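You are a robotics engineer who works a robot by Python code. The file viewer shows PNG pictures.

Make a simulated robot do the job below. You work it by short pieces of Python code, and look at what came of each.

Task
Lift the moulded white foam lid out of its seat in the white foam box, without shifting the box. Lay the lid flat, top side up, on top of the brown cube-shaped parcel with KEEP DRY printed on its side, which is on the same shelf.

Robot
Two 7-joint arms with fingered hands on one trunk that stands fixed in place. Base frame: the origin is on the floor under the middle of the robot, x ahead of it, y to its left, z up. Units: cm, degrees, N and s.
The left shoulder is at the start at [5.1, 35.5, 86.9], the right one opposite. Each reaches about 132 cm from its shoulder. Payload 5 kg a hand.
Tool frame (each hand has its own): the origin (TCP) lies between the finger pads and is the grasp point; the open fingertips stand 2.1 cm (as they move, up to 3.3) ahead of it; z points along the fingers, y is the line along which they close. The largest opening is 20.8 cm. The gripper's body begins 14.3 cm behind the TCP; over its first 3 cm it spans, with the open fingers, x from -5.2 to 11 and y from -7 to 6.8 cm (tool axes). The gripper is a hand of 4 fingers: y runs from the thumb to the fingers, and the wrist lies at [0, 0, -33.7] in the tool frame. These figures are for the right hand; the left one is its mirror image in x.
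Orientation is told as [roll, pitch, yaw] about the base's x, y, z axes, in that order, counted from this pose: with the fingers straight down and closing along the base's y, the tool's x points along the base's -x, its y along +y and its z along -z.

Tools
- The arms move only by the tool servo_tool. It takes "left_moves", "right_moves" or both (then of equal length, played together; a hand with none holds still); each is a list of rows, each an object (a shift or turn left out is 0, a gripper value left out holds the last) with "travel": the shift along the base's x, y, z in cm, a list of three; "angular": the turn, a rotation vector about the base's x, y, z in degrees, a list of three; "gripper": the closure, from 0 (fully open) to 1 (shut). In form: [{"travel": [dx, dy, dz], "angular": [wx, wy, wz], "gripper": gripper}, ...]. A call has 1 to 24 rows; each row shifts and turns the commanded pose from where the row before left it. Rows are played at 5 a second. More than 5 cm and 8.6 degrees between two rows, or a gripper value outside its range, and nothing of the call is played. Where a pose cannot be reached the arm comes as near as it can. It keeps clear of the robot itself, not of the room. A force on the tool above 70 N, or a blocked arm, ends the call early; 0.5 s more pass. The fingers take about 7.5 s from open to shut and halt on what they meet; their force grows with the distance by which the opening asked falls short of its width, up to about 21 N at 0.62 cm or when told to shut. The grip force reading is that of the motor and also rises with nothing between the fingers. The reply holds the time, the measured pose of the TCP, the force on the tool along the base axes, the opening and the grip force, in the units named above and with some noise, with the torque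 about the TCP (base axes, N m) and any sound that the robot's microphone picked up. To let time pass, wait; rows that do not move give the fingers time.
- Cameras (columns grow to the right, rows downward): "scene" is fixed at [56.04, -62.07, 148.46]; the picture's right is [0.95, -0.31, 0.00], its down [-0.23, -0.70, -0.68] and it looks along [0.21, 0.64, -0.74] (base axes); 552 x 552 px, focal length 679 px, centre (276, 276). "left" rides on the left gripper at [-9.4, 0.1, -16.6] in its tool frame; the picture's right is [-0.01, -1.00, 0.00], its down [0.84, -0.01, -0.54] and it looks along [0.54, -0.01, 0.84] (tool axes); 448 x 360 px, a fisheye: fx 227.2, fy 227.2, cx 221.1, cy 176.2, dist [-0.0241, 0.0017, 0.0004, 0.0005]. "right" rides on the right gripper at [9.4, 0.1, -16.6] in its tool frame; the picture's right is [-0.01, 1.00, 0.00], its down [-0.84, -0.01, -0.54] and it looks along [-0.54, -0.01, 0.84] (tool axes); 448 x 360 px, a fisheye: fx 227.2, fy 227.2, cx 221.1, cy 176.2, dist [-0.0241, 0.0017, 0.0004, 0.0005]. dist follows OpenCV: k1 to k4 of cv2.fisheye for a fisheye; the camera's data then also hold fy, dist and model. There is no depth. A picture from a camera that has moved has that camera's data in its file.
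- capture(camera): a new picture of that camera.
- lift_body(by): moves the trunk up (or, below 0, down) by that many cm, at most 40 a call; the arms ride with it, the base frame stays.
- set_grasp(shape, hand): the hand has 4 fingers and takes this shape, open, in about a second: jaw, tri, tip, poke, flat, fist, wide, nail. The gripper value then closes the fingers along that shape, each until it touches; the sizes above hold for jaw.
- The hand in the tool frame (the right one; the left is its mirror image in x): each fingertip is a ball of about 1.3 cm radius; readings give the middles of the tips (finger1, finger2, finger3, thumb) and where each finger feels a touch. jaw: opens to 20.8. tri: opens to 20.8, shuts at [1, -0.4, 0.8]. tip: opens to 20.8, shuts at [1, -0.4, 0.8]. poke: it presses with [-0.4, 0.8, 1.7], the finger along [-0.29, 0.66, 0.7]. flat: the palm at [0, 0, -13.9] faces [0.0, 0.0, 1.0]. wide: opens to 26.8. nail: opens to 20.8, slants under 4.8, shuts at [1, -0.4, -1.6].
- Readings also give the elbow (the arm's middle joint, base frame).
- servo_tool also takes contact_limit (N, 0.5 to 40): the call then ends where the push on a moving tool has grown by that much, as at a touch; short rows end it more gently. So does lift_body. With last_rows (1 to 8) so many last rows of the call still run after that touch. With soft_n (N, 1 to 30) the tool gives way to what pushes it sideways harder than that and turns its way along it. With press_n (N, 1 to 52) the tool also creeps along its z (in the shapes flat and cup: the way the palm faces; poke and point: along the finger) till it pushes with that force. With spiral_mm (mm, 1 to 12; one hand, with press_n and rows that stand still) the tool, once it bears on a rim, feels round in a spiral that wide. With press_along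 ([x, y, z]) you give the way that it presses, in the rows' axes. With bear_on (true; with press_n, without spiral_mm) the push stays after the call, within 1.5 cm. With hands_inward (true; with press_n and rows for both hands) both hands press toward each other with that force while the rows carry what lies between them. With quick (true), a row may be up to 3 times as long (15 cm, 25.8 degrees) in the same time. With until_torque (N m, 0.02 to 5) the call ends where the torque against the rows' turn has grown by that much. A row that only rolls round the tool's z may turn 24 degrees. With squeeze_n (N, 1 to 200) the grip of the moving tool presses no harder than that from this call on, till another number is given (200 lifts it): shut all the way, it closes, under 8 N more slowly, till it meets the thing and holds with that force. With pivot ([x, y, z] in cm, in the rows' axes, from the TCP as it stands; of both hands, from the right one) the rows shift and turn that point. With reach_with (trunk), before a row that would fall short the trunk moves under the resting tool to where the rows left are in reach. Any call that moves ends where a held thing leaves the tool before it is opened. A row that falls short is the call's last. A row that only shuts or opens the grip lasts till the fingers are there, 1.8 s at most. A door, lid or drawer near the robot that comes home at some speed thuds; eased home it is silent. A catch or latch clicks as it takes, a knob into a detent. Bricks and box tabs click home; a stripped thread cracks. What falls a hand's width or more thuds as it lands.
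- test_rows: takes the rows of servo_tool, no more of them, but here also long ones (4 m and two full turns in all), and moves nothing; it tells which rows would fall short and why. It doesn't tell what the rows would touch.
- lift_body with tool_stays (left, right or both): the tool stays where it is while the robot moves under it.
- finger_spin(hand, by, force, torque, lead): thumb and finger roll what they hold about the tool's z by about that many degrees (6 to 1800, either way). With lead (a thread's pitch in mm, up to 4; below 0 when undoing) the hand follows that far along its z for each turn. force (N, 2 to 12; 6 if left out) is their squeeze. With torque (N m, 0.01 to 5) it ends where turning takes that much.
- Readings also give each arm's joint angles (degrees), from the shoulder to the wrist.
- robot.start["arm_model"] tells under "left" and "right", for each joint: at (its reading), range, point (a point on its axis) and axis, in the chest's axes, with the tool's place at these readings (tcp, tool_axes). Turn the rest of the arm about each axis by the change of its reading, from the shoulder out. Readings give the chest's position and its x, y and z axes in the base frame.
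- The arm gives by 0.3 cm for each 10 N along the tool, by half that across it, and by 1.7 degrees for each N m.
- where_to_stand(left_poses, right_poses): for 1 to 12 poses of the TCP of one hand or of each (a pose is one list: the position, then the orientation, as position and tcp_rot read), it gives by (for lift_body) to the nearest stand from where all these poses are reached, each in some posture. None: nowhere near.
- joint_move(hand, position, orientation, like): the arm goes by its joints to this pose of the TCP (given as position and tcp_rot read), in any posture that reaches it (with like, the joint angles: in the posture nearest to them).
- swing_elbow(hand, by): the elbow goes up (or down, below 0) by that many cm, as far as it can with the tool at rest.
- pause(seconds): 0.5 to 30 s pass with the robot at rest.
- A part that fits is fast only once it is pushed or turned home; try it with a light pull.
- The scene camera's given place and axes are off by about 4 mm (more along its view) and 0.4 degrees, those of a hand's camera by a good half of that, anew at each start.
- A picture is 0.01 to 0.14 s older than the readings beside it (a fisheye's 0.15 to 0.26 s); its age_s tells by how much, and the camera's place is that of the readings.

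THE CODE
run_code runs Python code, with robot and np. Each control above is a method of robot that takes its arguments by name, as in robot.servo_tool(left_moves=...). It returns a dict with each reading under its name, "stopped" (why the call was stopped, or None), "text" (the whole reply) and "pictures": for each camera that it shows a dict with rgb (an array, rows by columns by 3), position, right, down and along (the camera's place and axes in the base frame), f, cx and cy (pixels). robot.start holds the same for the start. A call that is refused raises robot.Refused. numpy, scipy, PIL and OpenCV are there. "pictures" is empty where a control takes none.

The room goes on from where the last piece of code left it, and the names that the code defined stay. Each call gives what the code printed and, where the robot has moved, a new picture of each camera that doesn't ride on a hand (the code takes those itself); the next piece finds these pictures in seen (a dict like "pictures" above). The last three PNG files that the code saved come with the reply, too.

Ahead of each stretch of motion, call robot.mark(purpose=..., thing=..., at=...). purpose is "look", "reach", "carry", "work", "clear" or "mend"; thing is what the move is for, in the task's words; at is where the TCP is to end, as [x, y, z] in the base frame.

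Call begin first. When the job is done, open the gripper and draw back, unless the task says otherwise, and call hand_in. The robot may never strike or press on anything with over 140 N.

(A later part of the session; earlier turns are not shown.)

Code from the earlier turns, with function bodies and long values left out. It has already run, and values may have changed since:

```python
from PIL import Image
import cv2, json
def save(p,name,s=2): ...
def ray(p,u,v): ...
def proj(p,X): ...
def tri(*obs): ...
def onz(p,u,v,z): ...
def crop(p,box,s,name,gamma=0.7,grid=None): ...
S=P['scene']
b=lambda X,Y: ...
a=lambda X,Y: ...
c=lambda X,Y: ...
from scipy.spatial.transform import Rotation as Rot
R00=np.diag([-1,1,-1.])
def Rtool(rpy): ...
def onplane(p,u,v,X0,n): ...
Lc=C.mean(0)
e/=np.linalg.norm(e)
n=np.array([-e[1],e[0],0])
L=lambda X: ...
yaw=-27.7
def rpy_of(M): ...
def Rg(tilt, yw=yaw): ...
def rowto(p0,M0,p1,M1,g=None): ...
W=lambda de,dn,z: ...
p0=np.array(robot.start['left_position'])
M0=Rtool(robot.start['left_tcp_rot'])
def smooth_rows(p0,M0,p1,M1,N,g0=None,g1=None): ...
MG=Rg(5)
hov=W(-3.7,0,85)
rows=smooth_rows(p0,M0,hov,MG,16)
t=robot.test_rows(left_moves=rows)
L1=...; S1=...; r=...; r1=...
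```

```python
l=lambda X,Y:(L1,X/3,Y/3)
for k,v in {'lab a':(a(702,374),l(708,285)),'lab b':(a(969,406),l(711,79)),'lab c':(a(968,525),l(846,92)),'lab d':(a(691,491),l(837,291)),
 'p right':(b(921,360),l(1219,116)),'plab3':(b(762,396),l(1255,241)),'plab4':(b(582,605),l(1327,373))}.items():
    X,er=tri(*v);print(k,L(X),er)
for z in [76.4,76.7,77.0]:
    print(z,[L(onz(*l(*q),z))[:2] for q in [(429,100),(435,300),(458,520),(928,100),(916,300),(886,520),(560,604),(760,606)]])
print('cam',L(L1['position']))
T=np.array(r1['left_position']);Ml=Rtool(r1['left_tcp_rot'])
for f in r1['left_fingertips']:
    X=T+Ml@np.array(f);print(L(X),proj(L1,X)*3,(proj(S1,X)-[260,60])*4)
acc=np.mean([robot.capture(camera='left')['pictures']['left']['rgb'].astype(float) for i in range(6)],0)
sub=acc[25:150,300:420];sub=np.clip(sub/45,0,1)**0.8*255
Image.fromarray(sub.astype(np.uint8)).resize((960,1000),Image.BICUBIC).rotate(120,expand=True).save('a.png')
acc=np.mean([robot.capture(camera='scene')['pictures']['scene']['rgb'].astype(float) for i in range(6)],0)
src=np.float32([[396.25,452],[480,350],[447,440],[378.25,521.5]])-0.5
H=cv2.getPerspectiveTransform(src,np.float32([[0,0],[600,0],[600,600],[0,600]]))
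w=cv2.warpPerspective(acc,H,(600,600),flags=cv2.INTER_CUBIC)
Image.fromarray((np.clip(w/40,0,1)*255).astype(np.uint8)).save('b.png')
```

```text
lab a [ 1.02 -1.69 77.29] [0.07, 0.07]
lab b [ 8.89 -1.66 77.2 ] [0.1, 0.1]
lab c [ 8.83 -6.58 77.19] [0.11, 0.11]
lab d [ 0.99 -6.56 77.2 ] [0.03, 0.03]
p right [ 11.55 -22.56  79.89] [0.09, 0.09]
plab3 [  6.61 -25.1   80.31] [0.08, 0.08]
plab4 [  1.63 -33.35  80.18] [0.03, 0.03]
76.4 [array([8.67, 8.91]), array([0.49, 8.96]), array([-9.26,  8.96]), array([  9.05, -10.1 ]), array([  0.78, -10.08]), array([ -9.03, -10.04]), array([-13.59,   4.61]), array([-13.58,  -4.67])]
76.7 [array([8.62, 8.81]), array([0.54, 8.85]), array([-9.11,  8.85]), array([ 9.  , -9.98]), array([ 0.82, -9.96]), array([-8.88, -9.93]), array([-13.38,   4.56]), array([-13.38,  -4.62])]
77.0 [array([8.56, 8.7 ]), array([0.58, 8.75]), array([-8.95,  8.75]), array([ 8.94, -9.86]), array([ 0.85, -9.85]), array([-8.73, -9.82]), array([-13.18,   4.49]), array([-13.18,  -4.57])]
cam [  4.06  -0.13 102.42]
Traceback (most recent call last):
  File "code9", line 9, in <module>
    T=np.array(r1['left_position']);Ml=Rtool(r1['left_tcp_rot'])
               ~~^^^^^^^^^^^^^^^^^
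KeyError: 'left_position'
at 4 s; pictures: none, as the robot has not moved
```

```python
rH=r
T=np.array(rH['left_position']);Ml=Rtool(rH['left_tcp_rot'])
tips=[T+Ml@np.array(f) for f in rH['left_fingertips']]
for X in tips: print(L(X),proj(L1,X)*3,(proj(S1,X)-[260,60])*4)
def avg(cam,N=6):
    ps=[robot.capture(camera=cam)['pictures'][cam] for i in range(N)]
    p=dict(ps[0]);p['rgb']=np.mean([q['rgb'].astype(float) for q in ps],0)
    for k in ['position','right','down','along']:p[k]=np.mean([q[k] for q in ps],0)
    return p
LA=avg('left');SA=avg('scene');RA=avg('right')
sub=LA['rgb'][25:150,300:420];sub=np.clip(sub/45,0,1)**0.8*255
i1=Image.fromarray(sub.astype(np.uint8)).resize((600,625),Image.BICUBIC).rotate(120)
src=np.float32([[396.25,452],[480,350],[447,440],[378.25,521.5]])-0.5
H=cv2.getPerspectiveTransform(src,np.float32([[0,0],[600,0],[600,600],[0,600]]))
w=cv2.warpPerspective(SA['rgb'],H,(600,625),flags=cv2.INTER_CUBIC)
Image.fromarray(np.hstack([np.array(i1),(np.clip(w/40,0,1)*255).astype(np.uint8)])).save('a.png')
from PIL import ImageDraw
def overlay(p,box,s,name,balls=(),lines=(),gamma=0.6):
    aa=(255*(p['rgb']/255.)**gamma).astype(np.uint8)
    im=Image.fromarray(aa).crop(box); im=im.resize((im.width*s,im.height*s),Image.BICUBIC);d=ImageDraw.Draw(im)
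    f=lambda X:tuple((proj(p,X)-box[:2])*s)
    for X in balls:
        v=X-p['position'];v/=np.linalg.norm(v);u1=np.cross(v,[1,0,0]);u1/=np.linalg.norm(u1);u2=np.cross(v,u1)
        d.line([f(X+1.3*(np.cos(t)*u1+np.sin(t)*u2)) for t in np.linspace(0,2*np.pi,40)],fill=(255,0,0))
    for A,B in lines: d.line([f(A+(B-A)*t) for t in np.linspace(0,1,20)],fill=(0,255,0))
    im.save(name)
overlay(LA,(60,100,390,230),4,'b.png',tips)
overlay(SA,(320,120,430,280),7,'c.png',tips)
```

```text
[-0.9  11.58 84.64] [279.60204834 397.7599463 ] [551.95718066 341.11967952]
[-6.7  11.68 84.11] [318.71843108 554.7821203 ] [401.65658315 335.53022392]
[ -6.83 -11.7   84.11] [999.75549298 565.52977554] [336.40173261 750.42370612]
[ -0.98 -11.83  84.48] [1045.74155844  406.68619964] [512.95741793 766.57187724]
at 4 s; pictures: a.png, b.png, c.png
```

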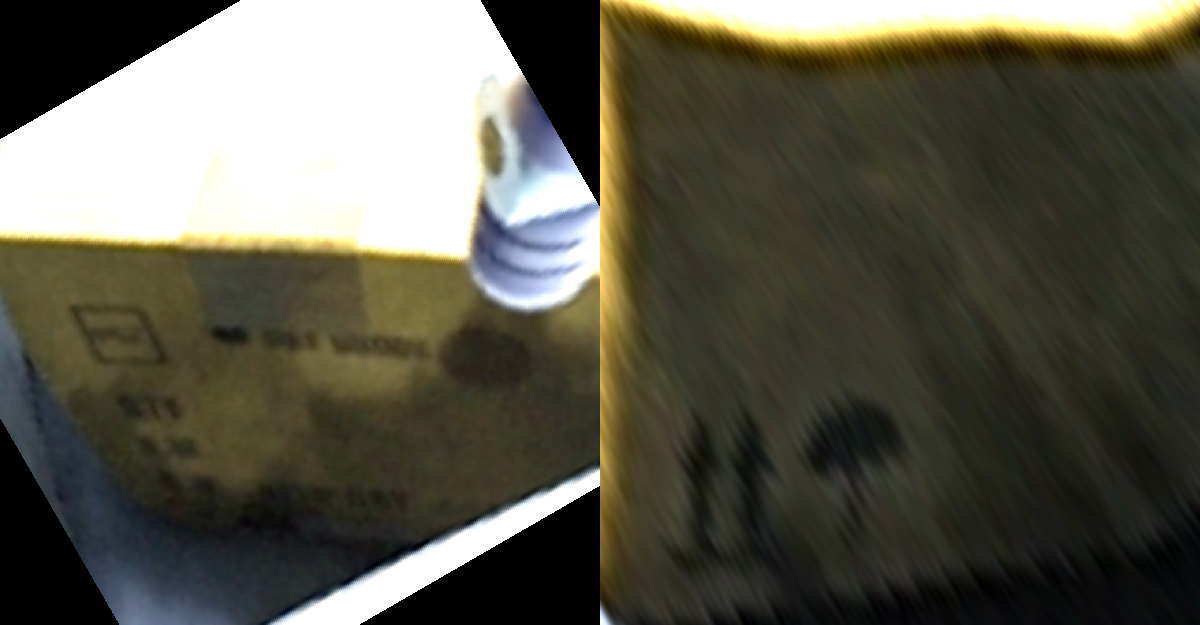

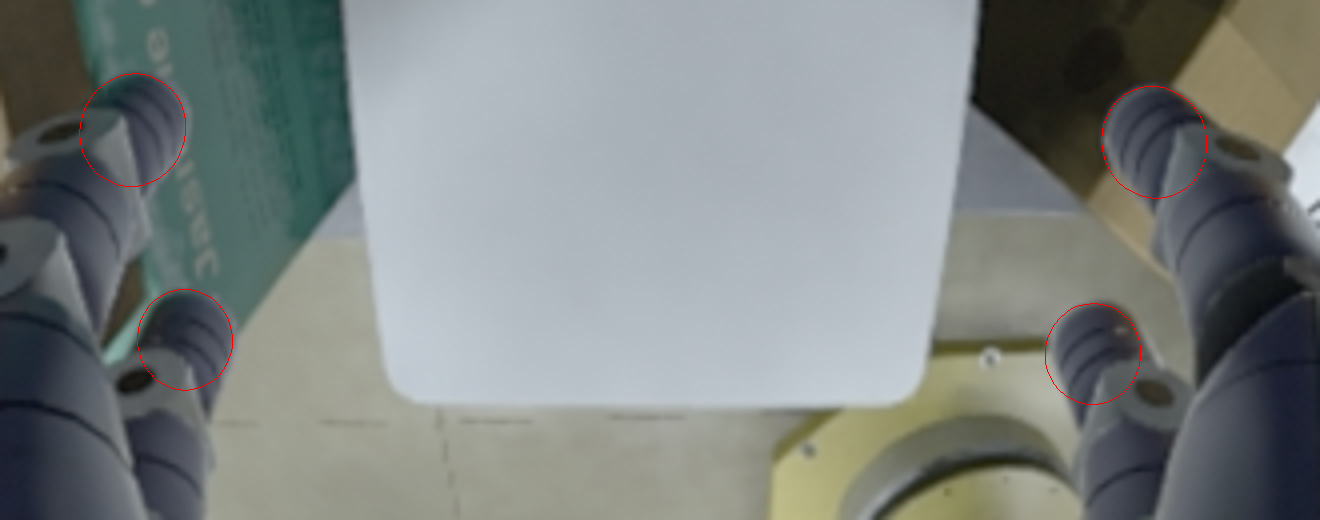

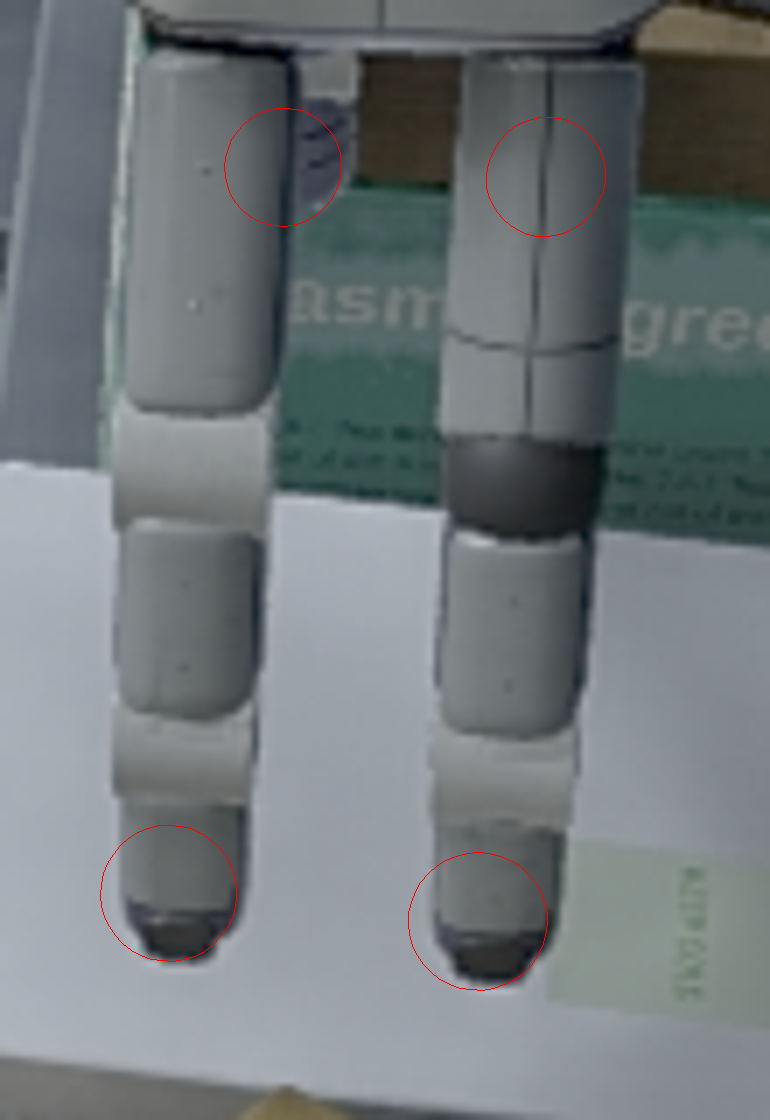

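```python
Sc=dict(S);Sc['cx']=276+1.9;Sc['cy']=276-0.5
bc=lambda X,Y:(Sc,250+X/4,260+Y/4)
ac=lambda X,Y:(Sc,260+X/5,165+Y/5)
l=lambda X,Y:(LA,X/3,Y/3)
for k,v in {'lab a':(ac(702,374),l(708,285)),'lab b':(ac(969,406),l(711,79)),'lab c':(ac(968,525),l(846,92)),'lab d':(ac(691,491),l(837,291)),
 'p right':(bc(921,360),l(1219,116),c(337,690)),'p far':(bc(443,60),l(996,450),c(645,548)),'p near':(bc(585,768),c(147,530)),'p left':(bc(78,405),c(512,338)),
 'plab3':(bc(762,396),l(1255,241),c(346,642)),'plab4':(bc(582,605),l(1327,373),c(247,555)),
 'LR plab3':(l(1255,241),c(346,642)),'LR plab4':(l(1327,373),c(247,555)),'LR lab c':(l(846,92),c(575,658))}.items():
    X,er=tri(*v);print(k,L(X),er)
for z in [76.7,77.0,77.3]:
    print(z,'scene',[L(onz(*ac(*q),z))[:2] for q in [(190,512),(272,100),(1103,190),(1122,632)]])
    print(z,'left',[L(onz(*l(*q),z))[:2] for q in [(429,100),(458,520),(928,100),(886,520),(560,604),(760,606)]])
for q in [(300,528),(300,575),(400,592),(700,627),(1050,668)]: print('seam',L(onplane(*ac(*q),W(0,-9.83,77),n)))
```

```text
lab a [ 0.88 -1.69 77.1 ] [0.05, 0.05]
lab b [ 8.77 -1.67 77.09] [0.04, 0.04]
lab c [ 8.71 -6.6  77.09] [0.02, 0.02]
lab d [ 0.85 -6.58 77.04] [0.09, 0.09]
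p right [ 11.45 -22.59  79.88] [0.06, 0.03, 0.06]
p far [ -4.36 -12.73  79.97] [0.13, 0.24, 0.17]
p near [  1.86 -38.4   79.81] [0.02, 0.02]
p left [-14.17 -28.89  79.87] [0.07, 0.07]
plab3 [  6.5  -25.1   80.27] [0.06, 0.03, 0.06]
plab4 [  1.54 -33.42  80.14] [0.08, 0.07, 0.03]
LR plab3 [  6.51 -25.06  80.31] [0.02, 0.02]
LR plab4 [  1.61 -33.41  80.13] [0.01, 0.01]
LR lab c [ 8.47 -6.38 77.41] [0.23, 0.23]
76.7 scene [array([-13.5 ,  -9.55]), array([-13.66,   9.23]), array([13.03,  9.35]), array([13.02, -9.67])]
76.7 left [array([8.62, 8.81]), array([-9.11,  8.85]), array([ 9.  , -9.98]), array([-8.88, -9.93]), array([-13.38,   4.56]), array([-13.38,  -4.62])]
77.0 scene [array([-13.46,  -9.84]), array([-13.62,   8.87]), array([12.96,  8.99]), array([12.94, -9.95])]
77.0 left [array([8.56, 8.7 ]), array([-8.95,  8.75]), array([ 8.94, -9.86]), array([-8.73, -9.82]), array([-13.18,   4.49]), array([-13.18,  -4.57])]
77.3 scene [array([-13.43, -10.12]), array([-13.58,   8.52]), array([12.88,  8.63]), array([ 12.87, -10.22])]
77.3 left [array([8.51, 8.61]), array([-8.8 ,  8.65]), array([ 8.87, -9.75]), array([-8.58, -9.7 ]), array([-12.98,   4.44]), array([-12.97,  -4.52])]
seam [-10.26  -9.83  76.9 ]
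seam [-10.16  -9.83  74.9 ]
seam [-7.21 -9.83 74.72]
seam [ 1.48 -9.83 74.86]
seam [11.38 -9.83 75.01]
at 4 s; pictures: none, as the robot has not moved
```

```python
gp=W(-3.75,-0.45,77.0)
rows=smooth_rows(hov,MG,gp,MG,8,0,0.035)
# do the small sideways shift and narrowing early in the descent
side=gp-hov;side[2]=0
for i,rw in enumerate(rows):
    k=[0.2,0.4,0.4,0,0,0,0,0][i]
    rw['travel'][0]=float(side[0]*k);rw['travel'][1]=float(side[1]*k);rw['gripper']=0.035
robot.mark(purpose='reach',thing='white foam lid',at=[float(x) for x in gp])
r=robot.servo_tool(left_moves=rows,contact_limit=4)
def show(r):
    print(r['stopped']);print('\n'.join(x for x in r['text'].split('\n') if not x.startswith(('right_','chest','trunk'))))
    T=np.array(r['left_position']);Ml=Rtool(r['left_tcp_rot'])
    tips=[T+Ml@np.array(f) for f in r['left_fingertips']]
    print('TCP',L(T),'tips',[L(X) for X in tips]);return tips
tips=show(r)
L2=avg('left',3);S2=avg('scene',3);S2['cx']=Sc['cx'];S2['cy']=Sc['cy']
def rect(ce,cn,z,he=13.2,hn=9.3):
    c_=[W(ce+i*he,cn+j*hn,z) for i,j in [(-1,-1),(-1,1),(1,1),(1,-1)]]
    return [(c_[i],c_[(i+1)%4]) for i in range(4)]
overlay(L2,(0,0,448,360),3,'a.png',tips,rect(-0.15,-0.55,77.0),0.7)
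overlay(S2,(260,165,510,345),5,'b.png',tips,rect(-0.15,-0.55,77.0),0.7)
```

```text
None
time_s: 7.6
left_position: [92.48, 4.95, 77.07]
left_tcp_rot: [0.2, -5.1, -27.9]
left_ft_force: [0.9, -0.7, 0.9]
left_wrist_torque: [-0.02, -0.01, -0.02]
left_grip_width: 20.01
left_finger_force: 0.0
left_shape: jaw
left_fingertips: [[-2.88, 11.27, 0.95], [2.9, 11.23, 0.92], [2.94, -11.3, 0.93], [-2.94, -11.44, 0.78]]
left_joint angles: [114.8, 4.4, -95.6, 47.8, -75.5, 94.0, -74.2]
left_elbow: [53.62, 35.54, 102.45]
left joints allow a turn about the tool's z of: [90.0, -250.0]
TCP [-3.71 -0.45 77.07] tips [array([-0.72, 10.81, 76.42]), array([-6.48, 10.79, 75.93]), array([ -6.59, -11.74,  75.84]), array([ -0.75, -11.9 ,  76.51])]
at 8 s; pictures: scene, a.png, b.png
```

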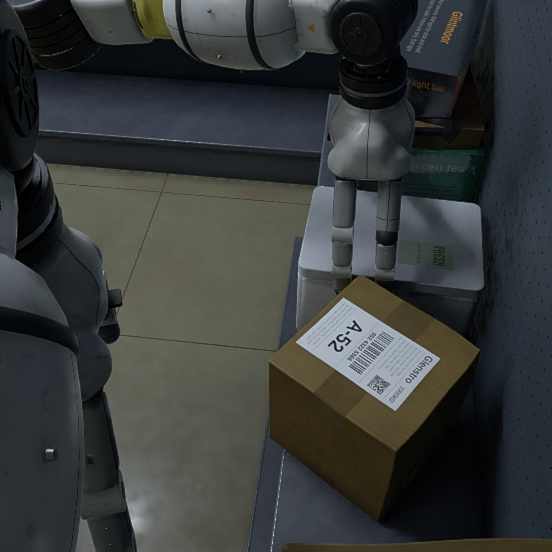

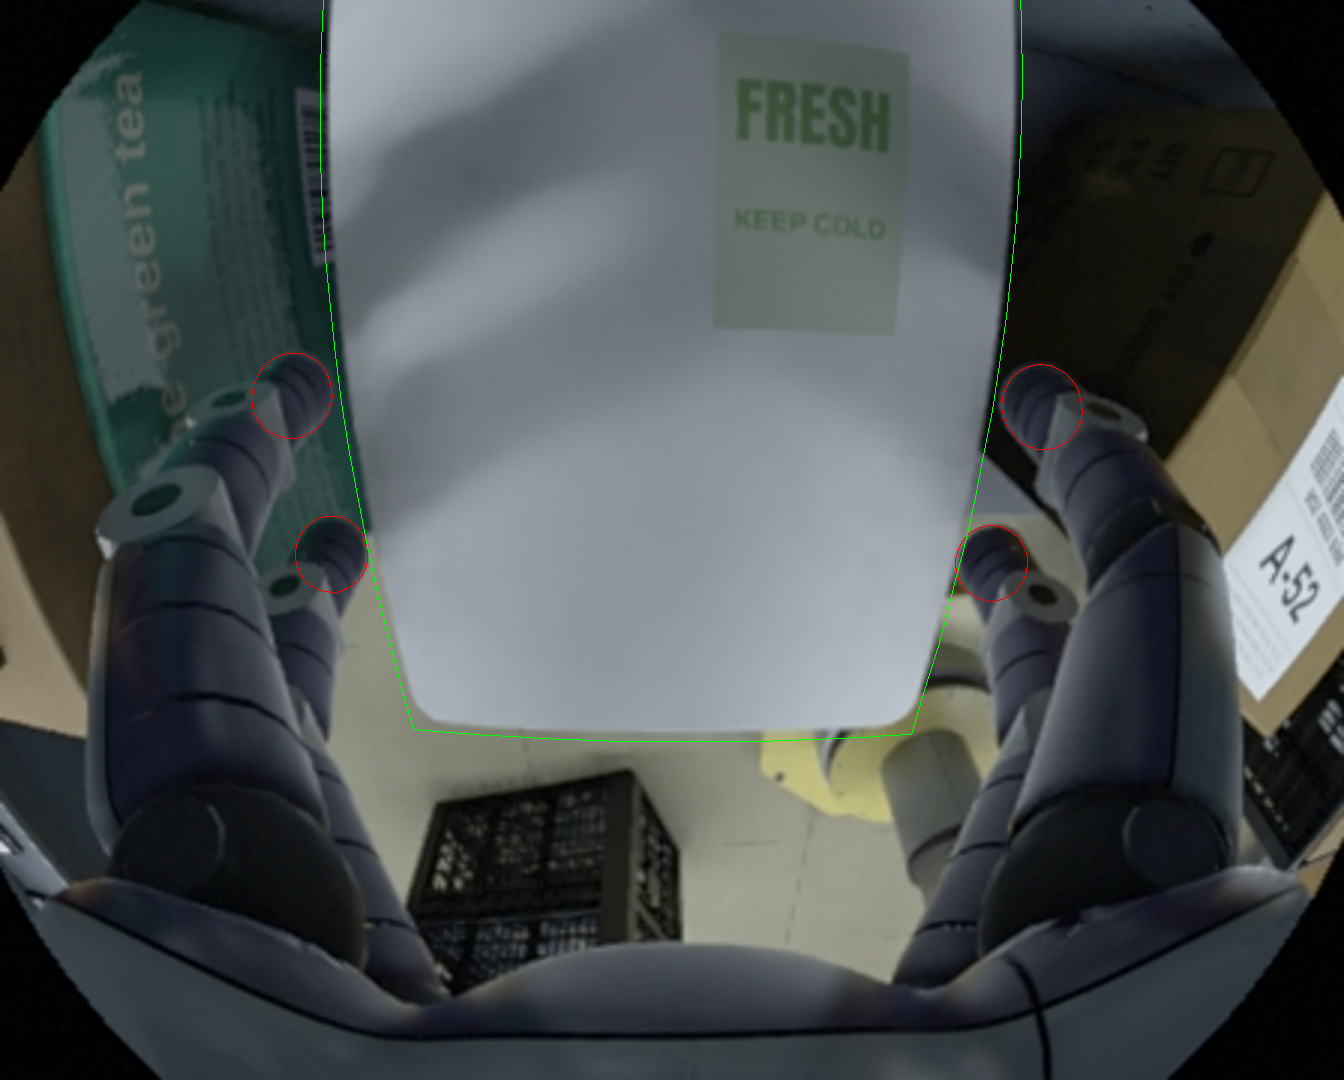

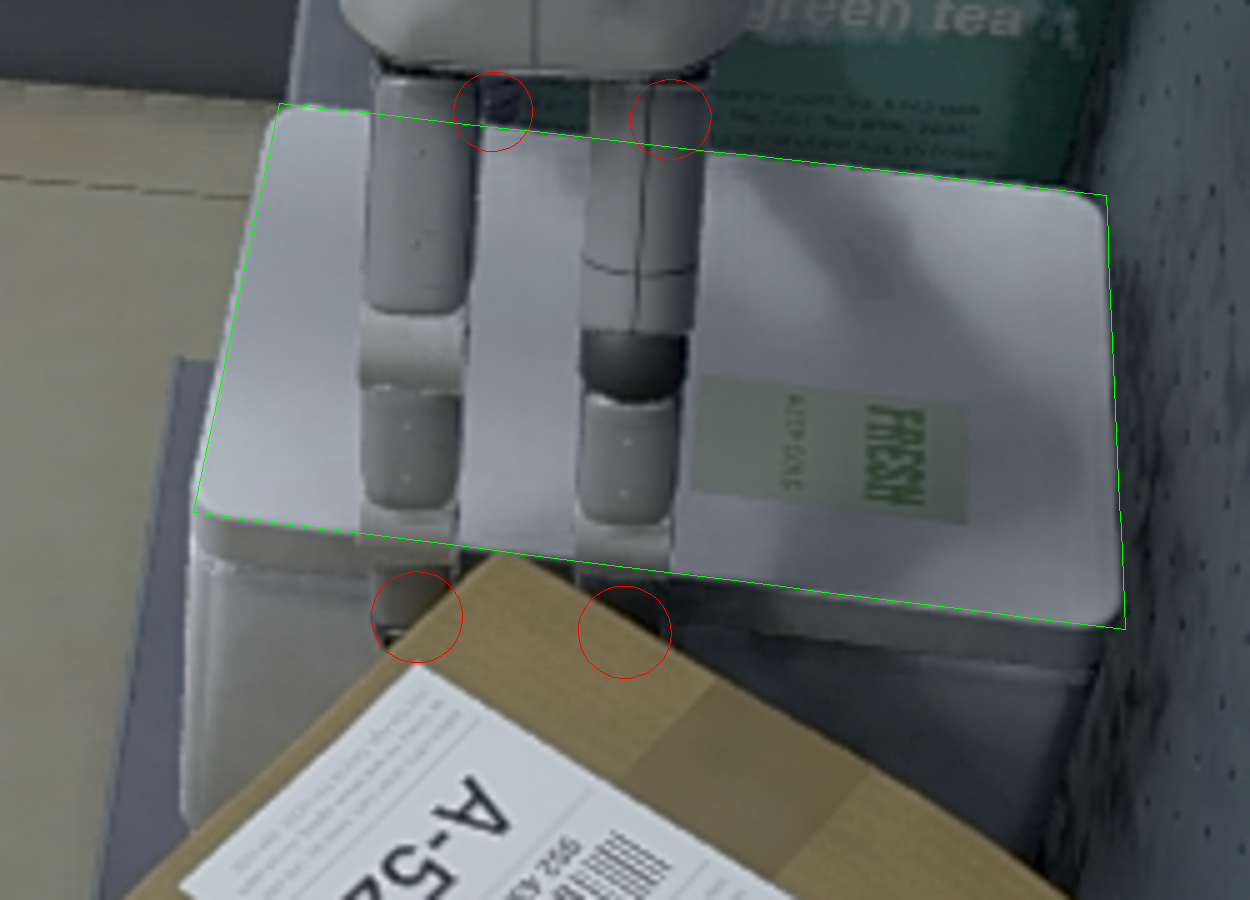

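```python
def projN(p,X):
    d=X-p['position'];c_=np.stack([d@p['right'],d@p['down'],d@p['along']],-1)
    if p.get('model')=='fisheye':
        rr=np.hypot(c_[...,0],c_[...,1]);t=np.arctan2(rr,c_[...,2]);k=p['dist']
        td=t*(1+k[0]*t**2+k[1]*t**4+k[2]*t**6+k[3]*t**8)
        return p['cx']+p['f']*td*c_[...,0]/rr,p['cy']+p['fy']*td*c_[...,1]/rr
    return p['cx']+p['f']*c_[...,0]/c_[...,2],p['cy']+p['f']*c_[...,1]/c_[...,2]
def ortho(p,z,er,nr,res=0.025):
    E,N=np.meshgrid(np.arange(*er,res),np.arange(nr[1],nr[0],-res))
    X=Lc+E[...,None]*e+N[...,None]*n;X[...,2]=z
    u,v=projN(p,X)
    return cv2.remap(p['rgb'].astype(np.float32),(u-0.5).astype(np.float32),(v-0.5).astype(np.float32),cv2.INTER_CUBIC)
from scipy.ndimage import gaussian_filter1d as gf
for z in [76.4,76.7,77.0]:
  for nm,p in [('hover',LA),('low',L2),('scene',Sc)]:
    o=ortho(p,z,(2,6),(-12,12))[...,2].mean(1);g=gf(o,3,order=1)
    n1=12-0.025*np.argmax(g[:300]);n2=12-0.025*(700+np.argmin(g[700:]))
    o=ortho(p,z,(-1,10),(-8,0));gr=(o[...,1]-o[...,2])/o[...,1]
    g=gf(gr[100:220].mean(0),4,order=1);e1=-1+0.025*np.argmax(g[:120]);e2=-1+0.025*(360+np.argmin(g[360:]))
    g=gf(gr[:,100:160].mean(1),4,order=1);m1=-0.025*np.argmax(g[:120]);m2=-0.025*(200+np.argmin(g[200:]))
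    print(z,nm,np.round([n1,n2,n1-n2],2),np.round([e1,e2,e2-e1,m1,m2],2))
```

```text
76.4 hover [  8.9 -10.   18.9] [ 0.83  8.9   8.07 -1.7  -6.75]
code13:19: RuntimeWarning: invalid value encountered in divide
  o=ortho(p,z,(-1,10),(-8,0));gr=(o[...,1]-o[...,2])/o[...,1]
76.4 low [ 8.78 -9.95 18.73] [ 0.9   8.95  8.05 -1.7  -6.72]
76.4 scene [ 9.48 -9.4  18.88] [ 0.83  8.8   7.98 -0.95 -5.88]
76.7 hover [ 8.8  -9.88 18.68] [ 0.88  8.85  7.98 -1.68 -6.68]
76.7 low [ 8.62 -9.78 18.4 ] [ 0.95  9.52  8.57 -1.68 -6.62]
76.7 scene [ 9.1  -9.68 18.77] [ 0.8   8.75  7.95 -1.28 -6.18]
77.0 hover [ 8.7  -9.78 18.48] [ 0.9   8.8   7.9  -1.68 -6.6 ]
77.0 low [ 8.48 -9.62 18.1 ] [ 1.    9.43  8.43 -1.65 -6.52]
77.0 scene [ 8.75 -9.98 18.73] [ 0.78  8.68  7.9  -1.58 -6.45]
at 8 s; pictures: none, as the robot has not moved
```

```python
gp=gp+[0,0,-0.27]
robot.mark(purpose='reach',thing='white foam lid',at=[float(x) for x in gp])
r=robot.servo_tool(left_moves=[{'travel':[0,0,-0.27],'gripper':0.06},{'gripper':1.0},{},{}],squeeze_n=12)
tips=show(r);rG=r
L3=avg('left',3);S3=avg('scene',3);S3['cx']=Sc['cx'];S3['cy']=Sc['cy']
overlay(L3,(0,0,448,360),3,'a.png',tips,rect(-0.15,-0.55,76.7),0.7)
overlay(S3,(260,165,510,345),5,'b.png',tips,rect(-0.15,-0.55,77.0),0.7)
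```

```text
None
time_s: 9.3
left_position: [92.4, 4.92, 76.62]
left_tcp_rot: [0.3, -5.2, -27.8]
left_ft_force: [0.0, 0.5, 0.5]
left_mean force: [-0.18, 0.07, 0.09]
left_wrist_torque: [0.0, -0.07, 0.0]
left_grip_width: 18.36
left_finger_force: 11.9
left_shape: jaw
left_fingertips: [[-2.95, 10.37, 0.88], [2.92, 10.38, 0.93], [2.95, -10.45, 0.78], [-2.9, -10.53, 0.89]]
left_touch: [[-2.99, 9.25, 0.89], [2.89, 9.3, 0.89], [3.0, -9.51, 0.76], [-2.9, -9.46, 0.68]]
left_joint angles: [114.7, 4.6, -95.6, 48.2, -75.6, 93.7, -74.0]
left_elbow: [53.8, 36.08, 102.04]
left joints allow a turn about the tool's z of: [90.0, -250.0]
TCP [-3.77 -0.51 76.62] tips [array([-0.73,  9.86, 76.07]), array([-6.57,  9.88, 75.48]), array([ -6.65, -10.95,  75.52]), array([ -0.81, -11.04,  75.94])]
at 9 s; pictures: scene, a.png, b.png
```

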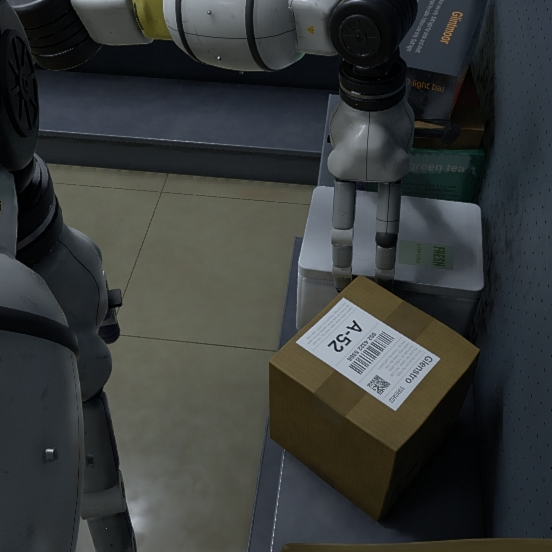

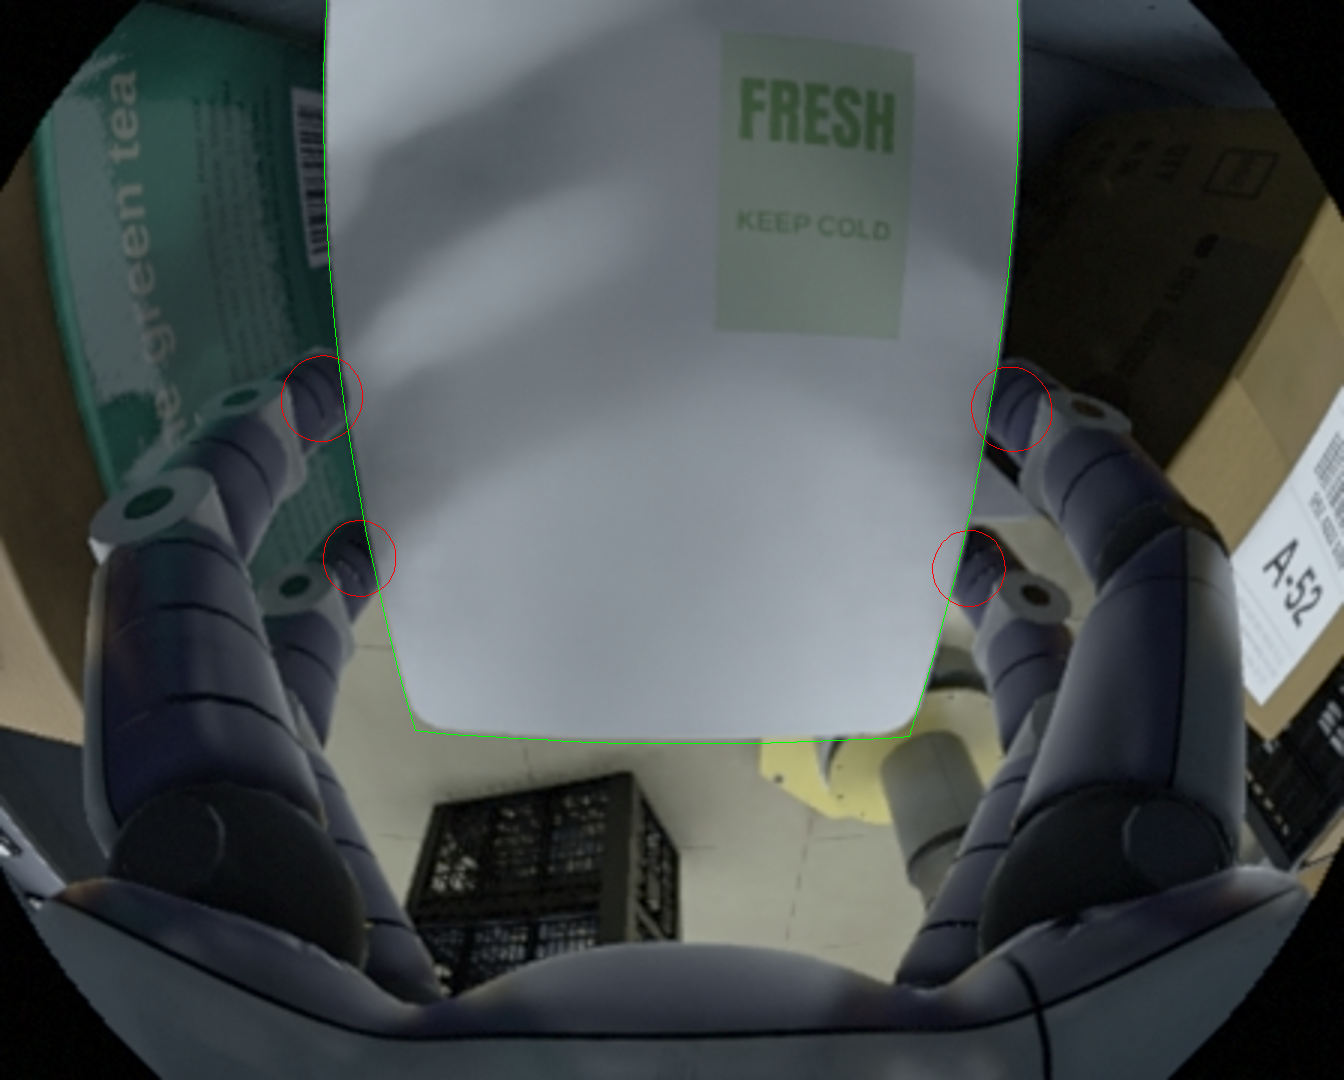

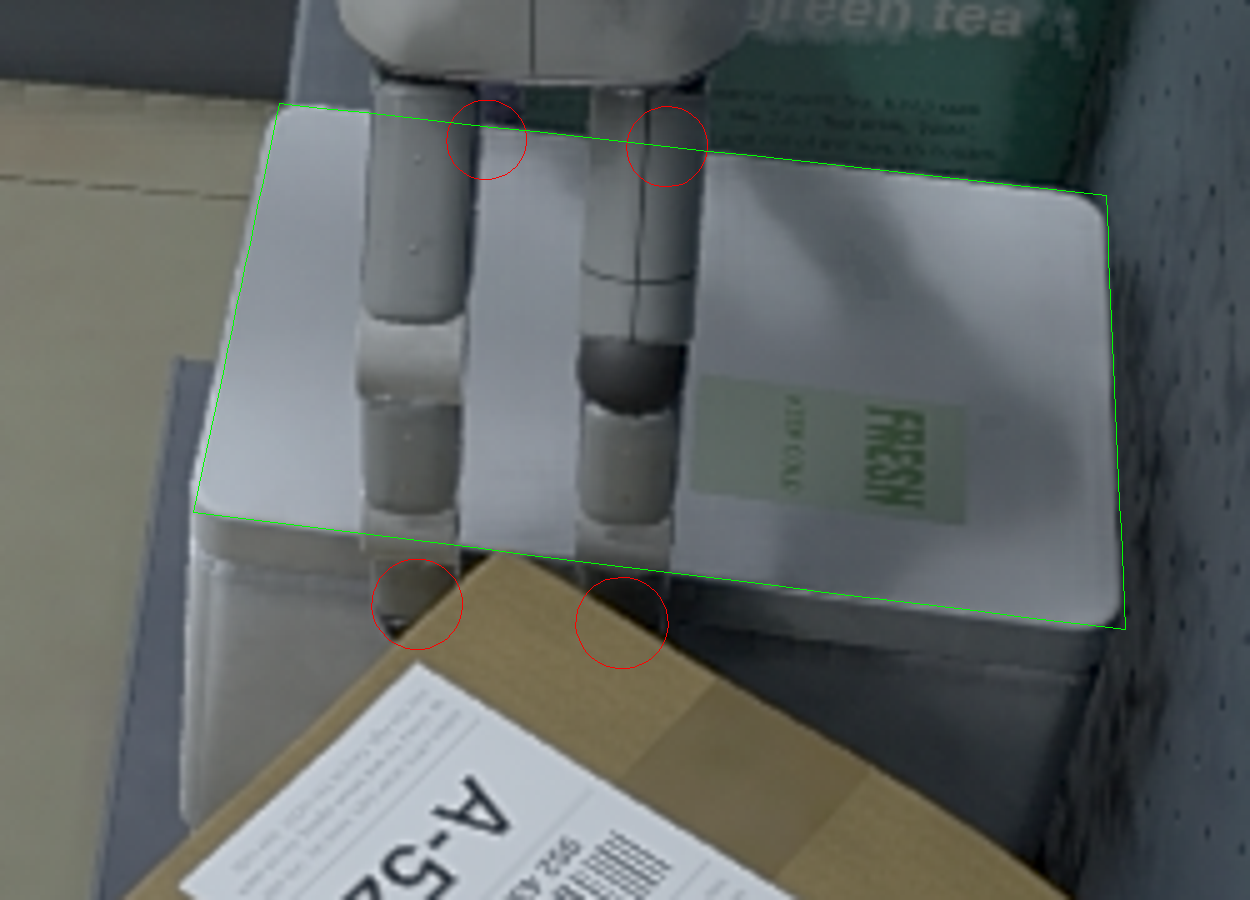

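```python
robot.mark(purpose='carry',thing='white foam lid',at=[float(x) for x in gp+[0,0,9]])
r=robot.servo_tool(left_moves=[{'travel':[0,0,d]} for d in [0.15,0.25,0.3,0.4,0.4]]+[{},{}],contact_limit=6)
tips=show(r)
L4=avg('left',3);S4=avg('scene',3);S4['cx']=Sc['cx'];S4['cy']=Sc['cy']
overlay(L4,(0,0,448,360),2,'a.png',tips,rect(-0.15,-0.55,78.2),0.7)
overlay(S4,(260,165,510,345),5,'b.png',[],rect(-0.15,-0.55,74.9),0.7)
```

```text
None
time_s: 10.9
left_position: [92.47, 4.86, 78.15]
left_tcp_rot: [0.1, -5.1, -27.9]
left_ft_force: [-0.1, 0.1, -0.9]
left_mean force: [0.17, -0.15, -0.36]
left_wrist_torque: [-0.01, 0.01, 0.0]
left_grip_width: 18.38
left_finger_force: 12.3
left_shape: jaw
left_fingertips: [[-2.85, 10.31, 0.86], [2.92, 10.38, 0.93], [2.95, -10.45, 0.78], [-2.9, -10.53, 0.89]]
left_touch: [[-3.06, 9.31, 0.9], [2.91, 9.28, 0.87], [3.01, -9.53, 0.86], [-2.87, -9.5, 0.78]]
left_joint angles: [115.4, 3.7, -95.3, 46.3, -75.4, 94.9, -74.9]
left_elbow: [53.48, 35.26, 102.67]
left joints allow a turn about the tool's z of: [90.0, -250.0]
TCP [-3.68 -0.53 78.15] tips [array([-0.73,  9.77, 77.56]), array([-6.47,  9.86, 76.98]), array([ -6.58, -10.97,  77.09]), array([ -0.74, -11.07,  77.5 ])]
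at 11 s; pictures: scene, a.png, b.png
```

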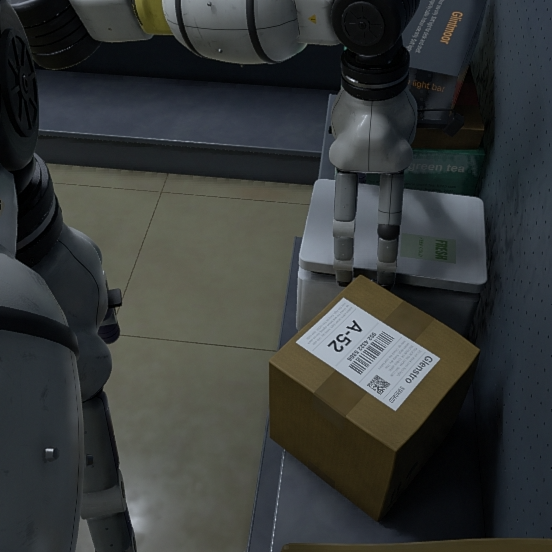

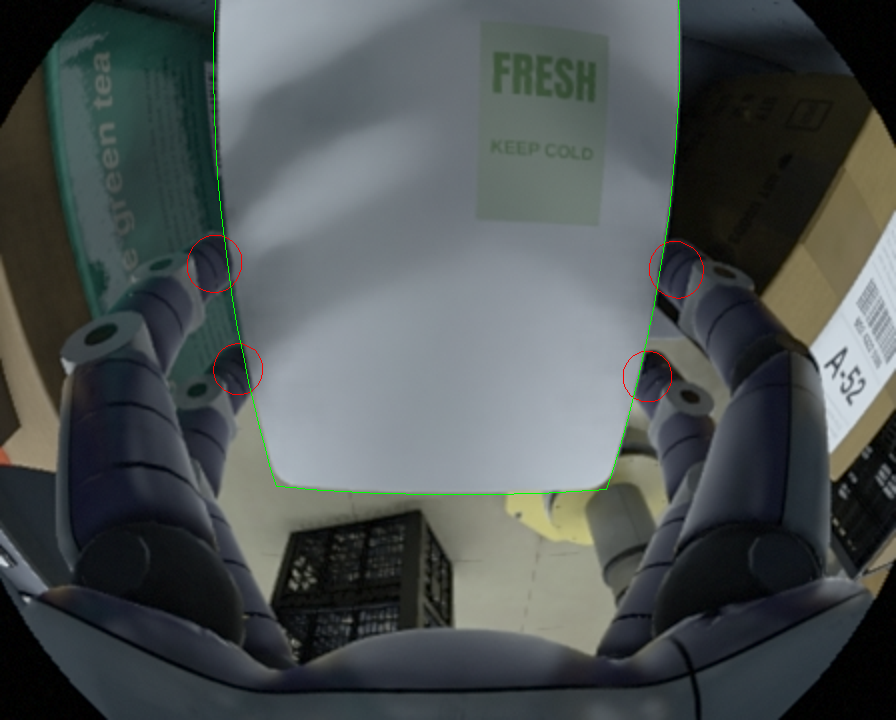

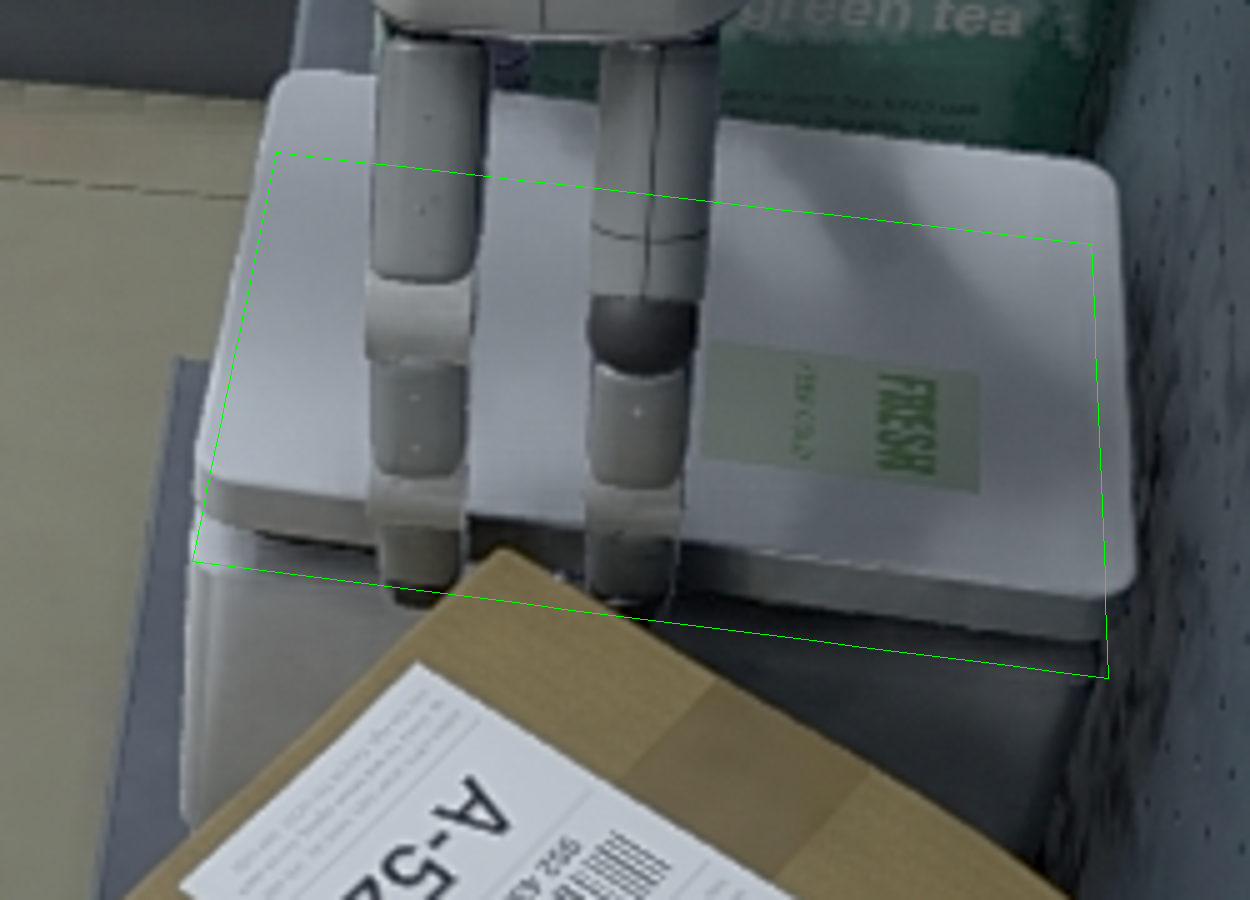

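```python
cur=gp+[0,0,1.5];c0=L(cur);print(c0)
path=[(0,0,0.6),(0,0,1.7),(0,0,3.2),(-0.1,0,4.9),(-0.3,-0.1,6.5),(-0.6,-0.9,7.7),(-0.8,-2.7,8.2),(-1.0,-5.5,8.3),(-1.1,-9,8.3),(-1.15,-12.7,8.3),(-1.15,-16.3,8.3),(-1.15,-19.5,8.2),(-1.15,-22,8.1),(-1.15,-23.8,7.9),(-1.15,-24.8,7.6),(-1.15,-25.1,7.3)]
pts=[cur]+[cur+x*e+y*n+np.array([0,0,z]) for x,y,z in path]
rows=[{'travel':[float(v) for v in pts[i+1]-pts[i]]} for i in range(len(path))]
t=robot.test_rows(left_moves=rows);print(t['text'])
if 'every row' in t['text']:
    robot.mark(purpose='carry',thing='white foam lid',at=[float(pts[-1][0]),float(pts[-1][1]),83.3])
    r=robot.servo_tool(left_moves=rows);cur=pts[-1]
    tips=show(r)
    L5=avg('left',3);S5=avg('scene',3);S5['cx']=Sc['cx'];S5['cy']=Sc['cy'];R5=avg('right',4)
    pc=[W(11.45,-22.59,79.9),W(-4.36,-12.6,79.9),W(-14.17,-28.89,79.9),W(1.86,-38.4,79.9)]
    pl=[(pc[i],pc[(i+1)%4]) for i in range(4)]
    overlay(L5,(0,0,448,360),2,'a.png',tips,pl,0.7)
    overlay(S5,(240,165,540,540),3,'b.png',[],pl+rect(-0.15,-0.55,74.9),0.7)
    overlay(R5,(200,140,400,340),5,'c.png',[],[],0.6)
```

```text
[-3.75 -0.45 78.23]
every row is in reach
left fingertips at the last pose, as now bent (base frame): [[87.2, -9.0, 84.9], [82.1, -6.3, 84.4], [72.3, -24.7, 84.4], [77.5, -27.4, 84.9]]
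None
time_s: 14.5
left_position: [79.66, -16.69, 85.36]
left_tcp_rot: [0.2, -5.1, -27.8]
left_ft_force: [-0.1, -0.2, -0.6]
left_wrist_torque: [0.04, 0.01, 0.01]
left_grip_width: 18.38
left_finger_force: 12.0
left_shape: jaw
left_fingertips: [[-2.88, 10.36, 0.87], [2.92, 10.38, 0.93], [2.95, -10.45, 0.78], [-2.9, -10.53, 0.89]]
left_touch: [[-2.95, 9.3, 0.84], [2.91, 9.37, 0.89], [2.98, -9.53, 0.78], [-2.85, -9.45, 0.72]]
left_joint angles: [121.8, -12.3, -91.8, 43.1, -70.8, 98.4, -60.8]
left_elbow: [49.71, 20.98, 107.42]
left joints allow a turn about the tool's z of: [110.0, -140.0]
TCP [ -5.   -25.57  85.36] tips [array([ -2.04, -15.21,  84.79]), array([ -7.81, -15.18,  84.21]), array([ -7.89, -36.01,  84.28]), array([ -2.05, -36.1 ,  84.69])]
at 15 s; pictures: scene, a.png, b.png, c.png
```

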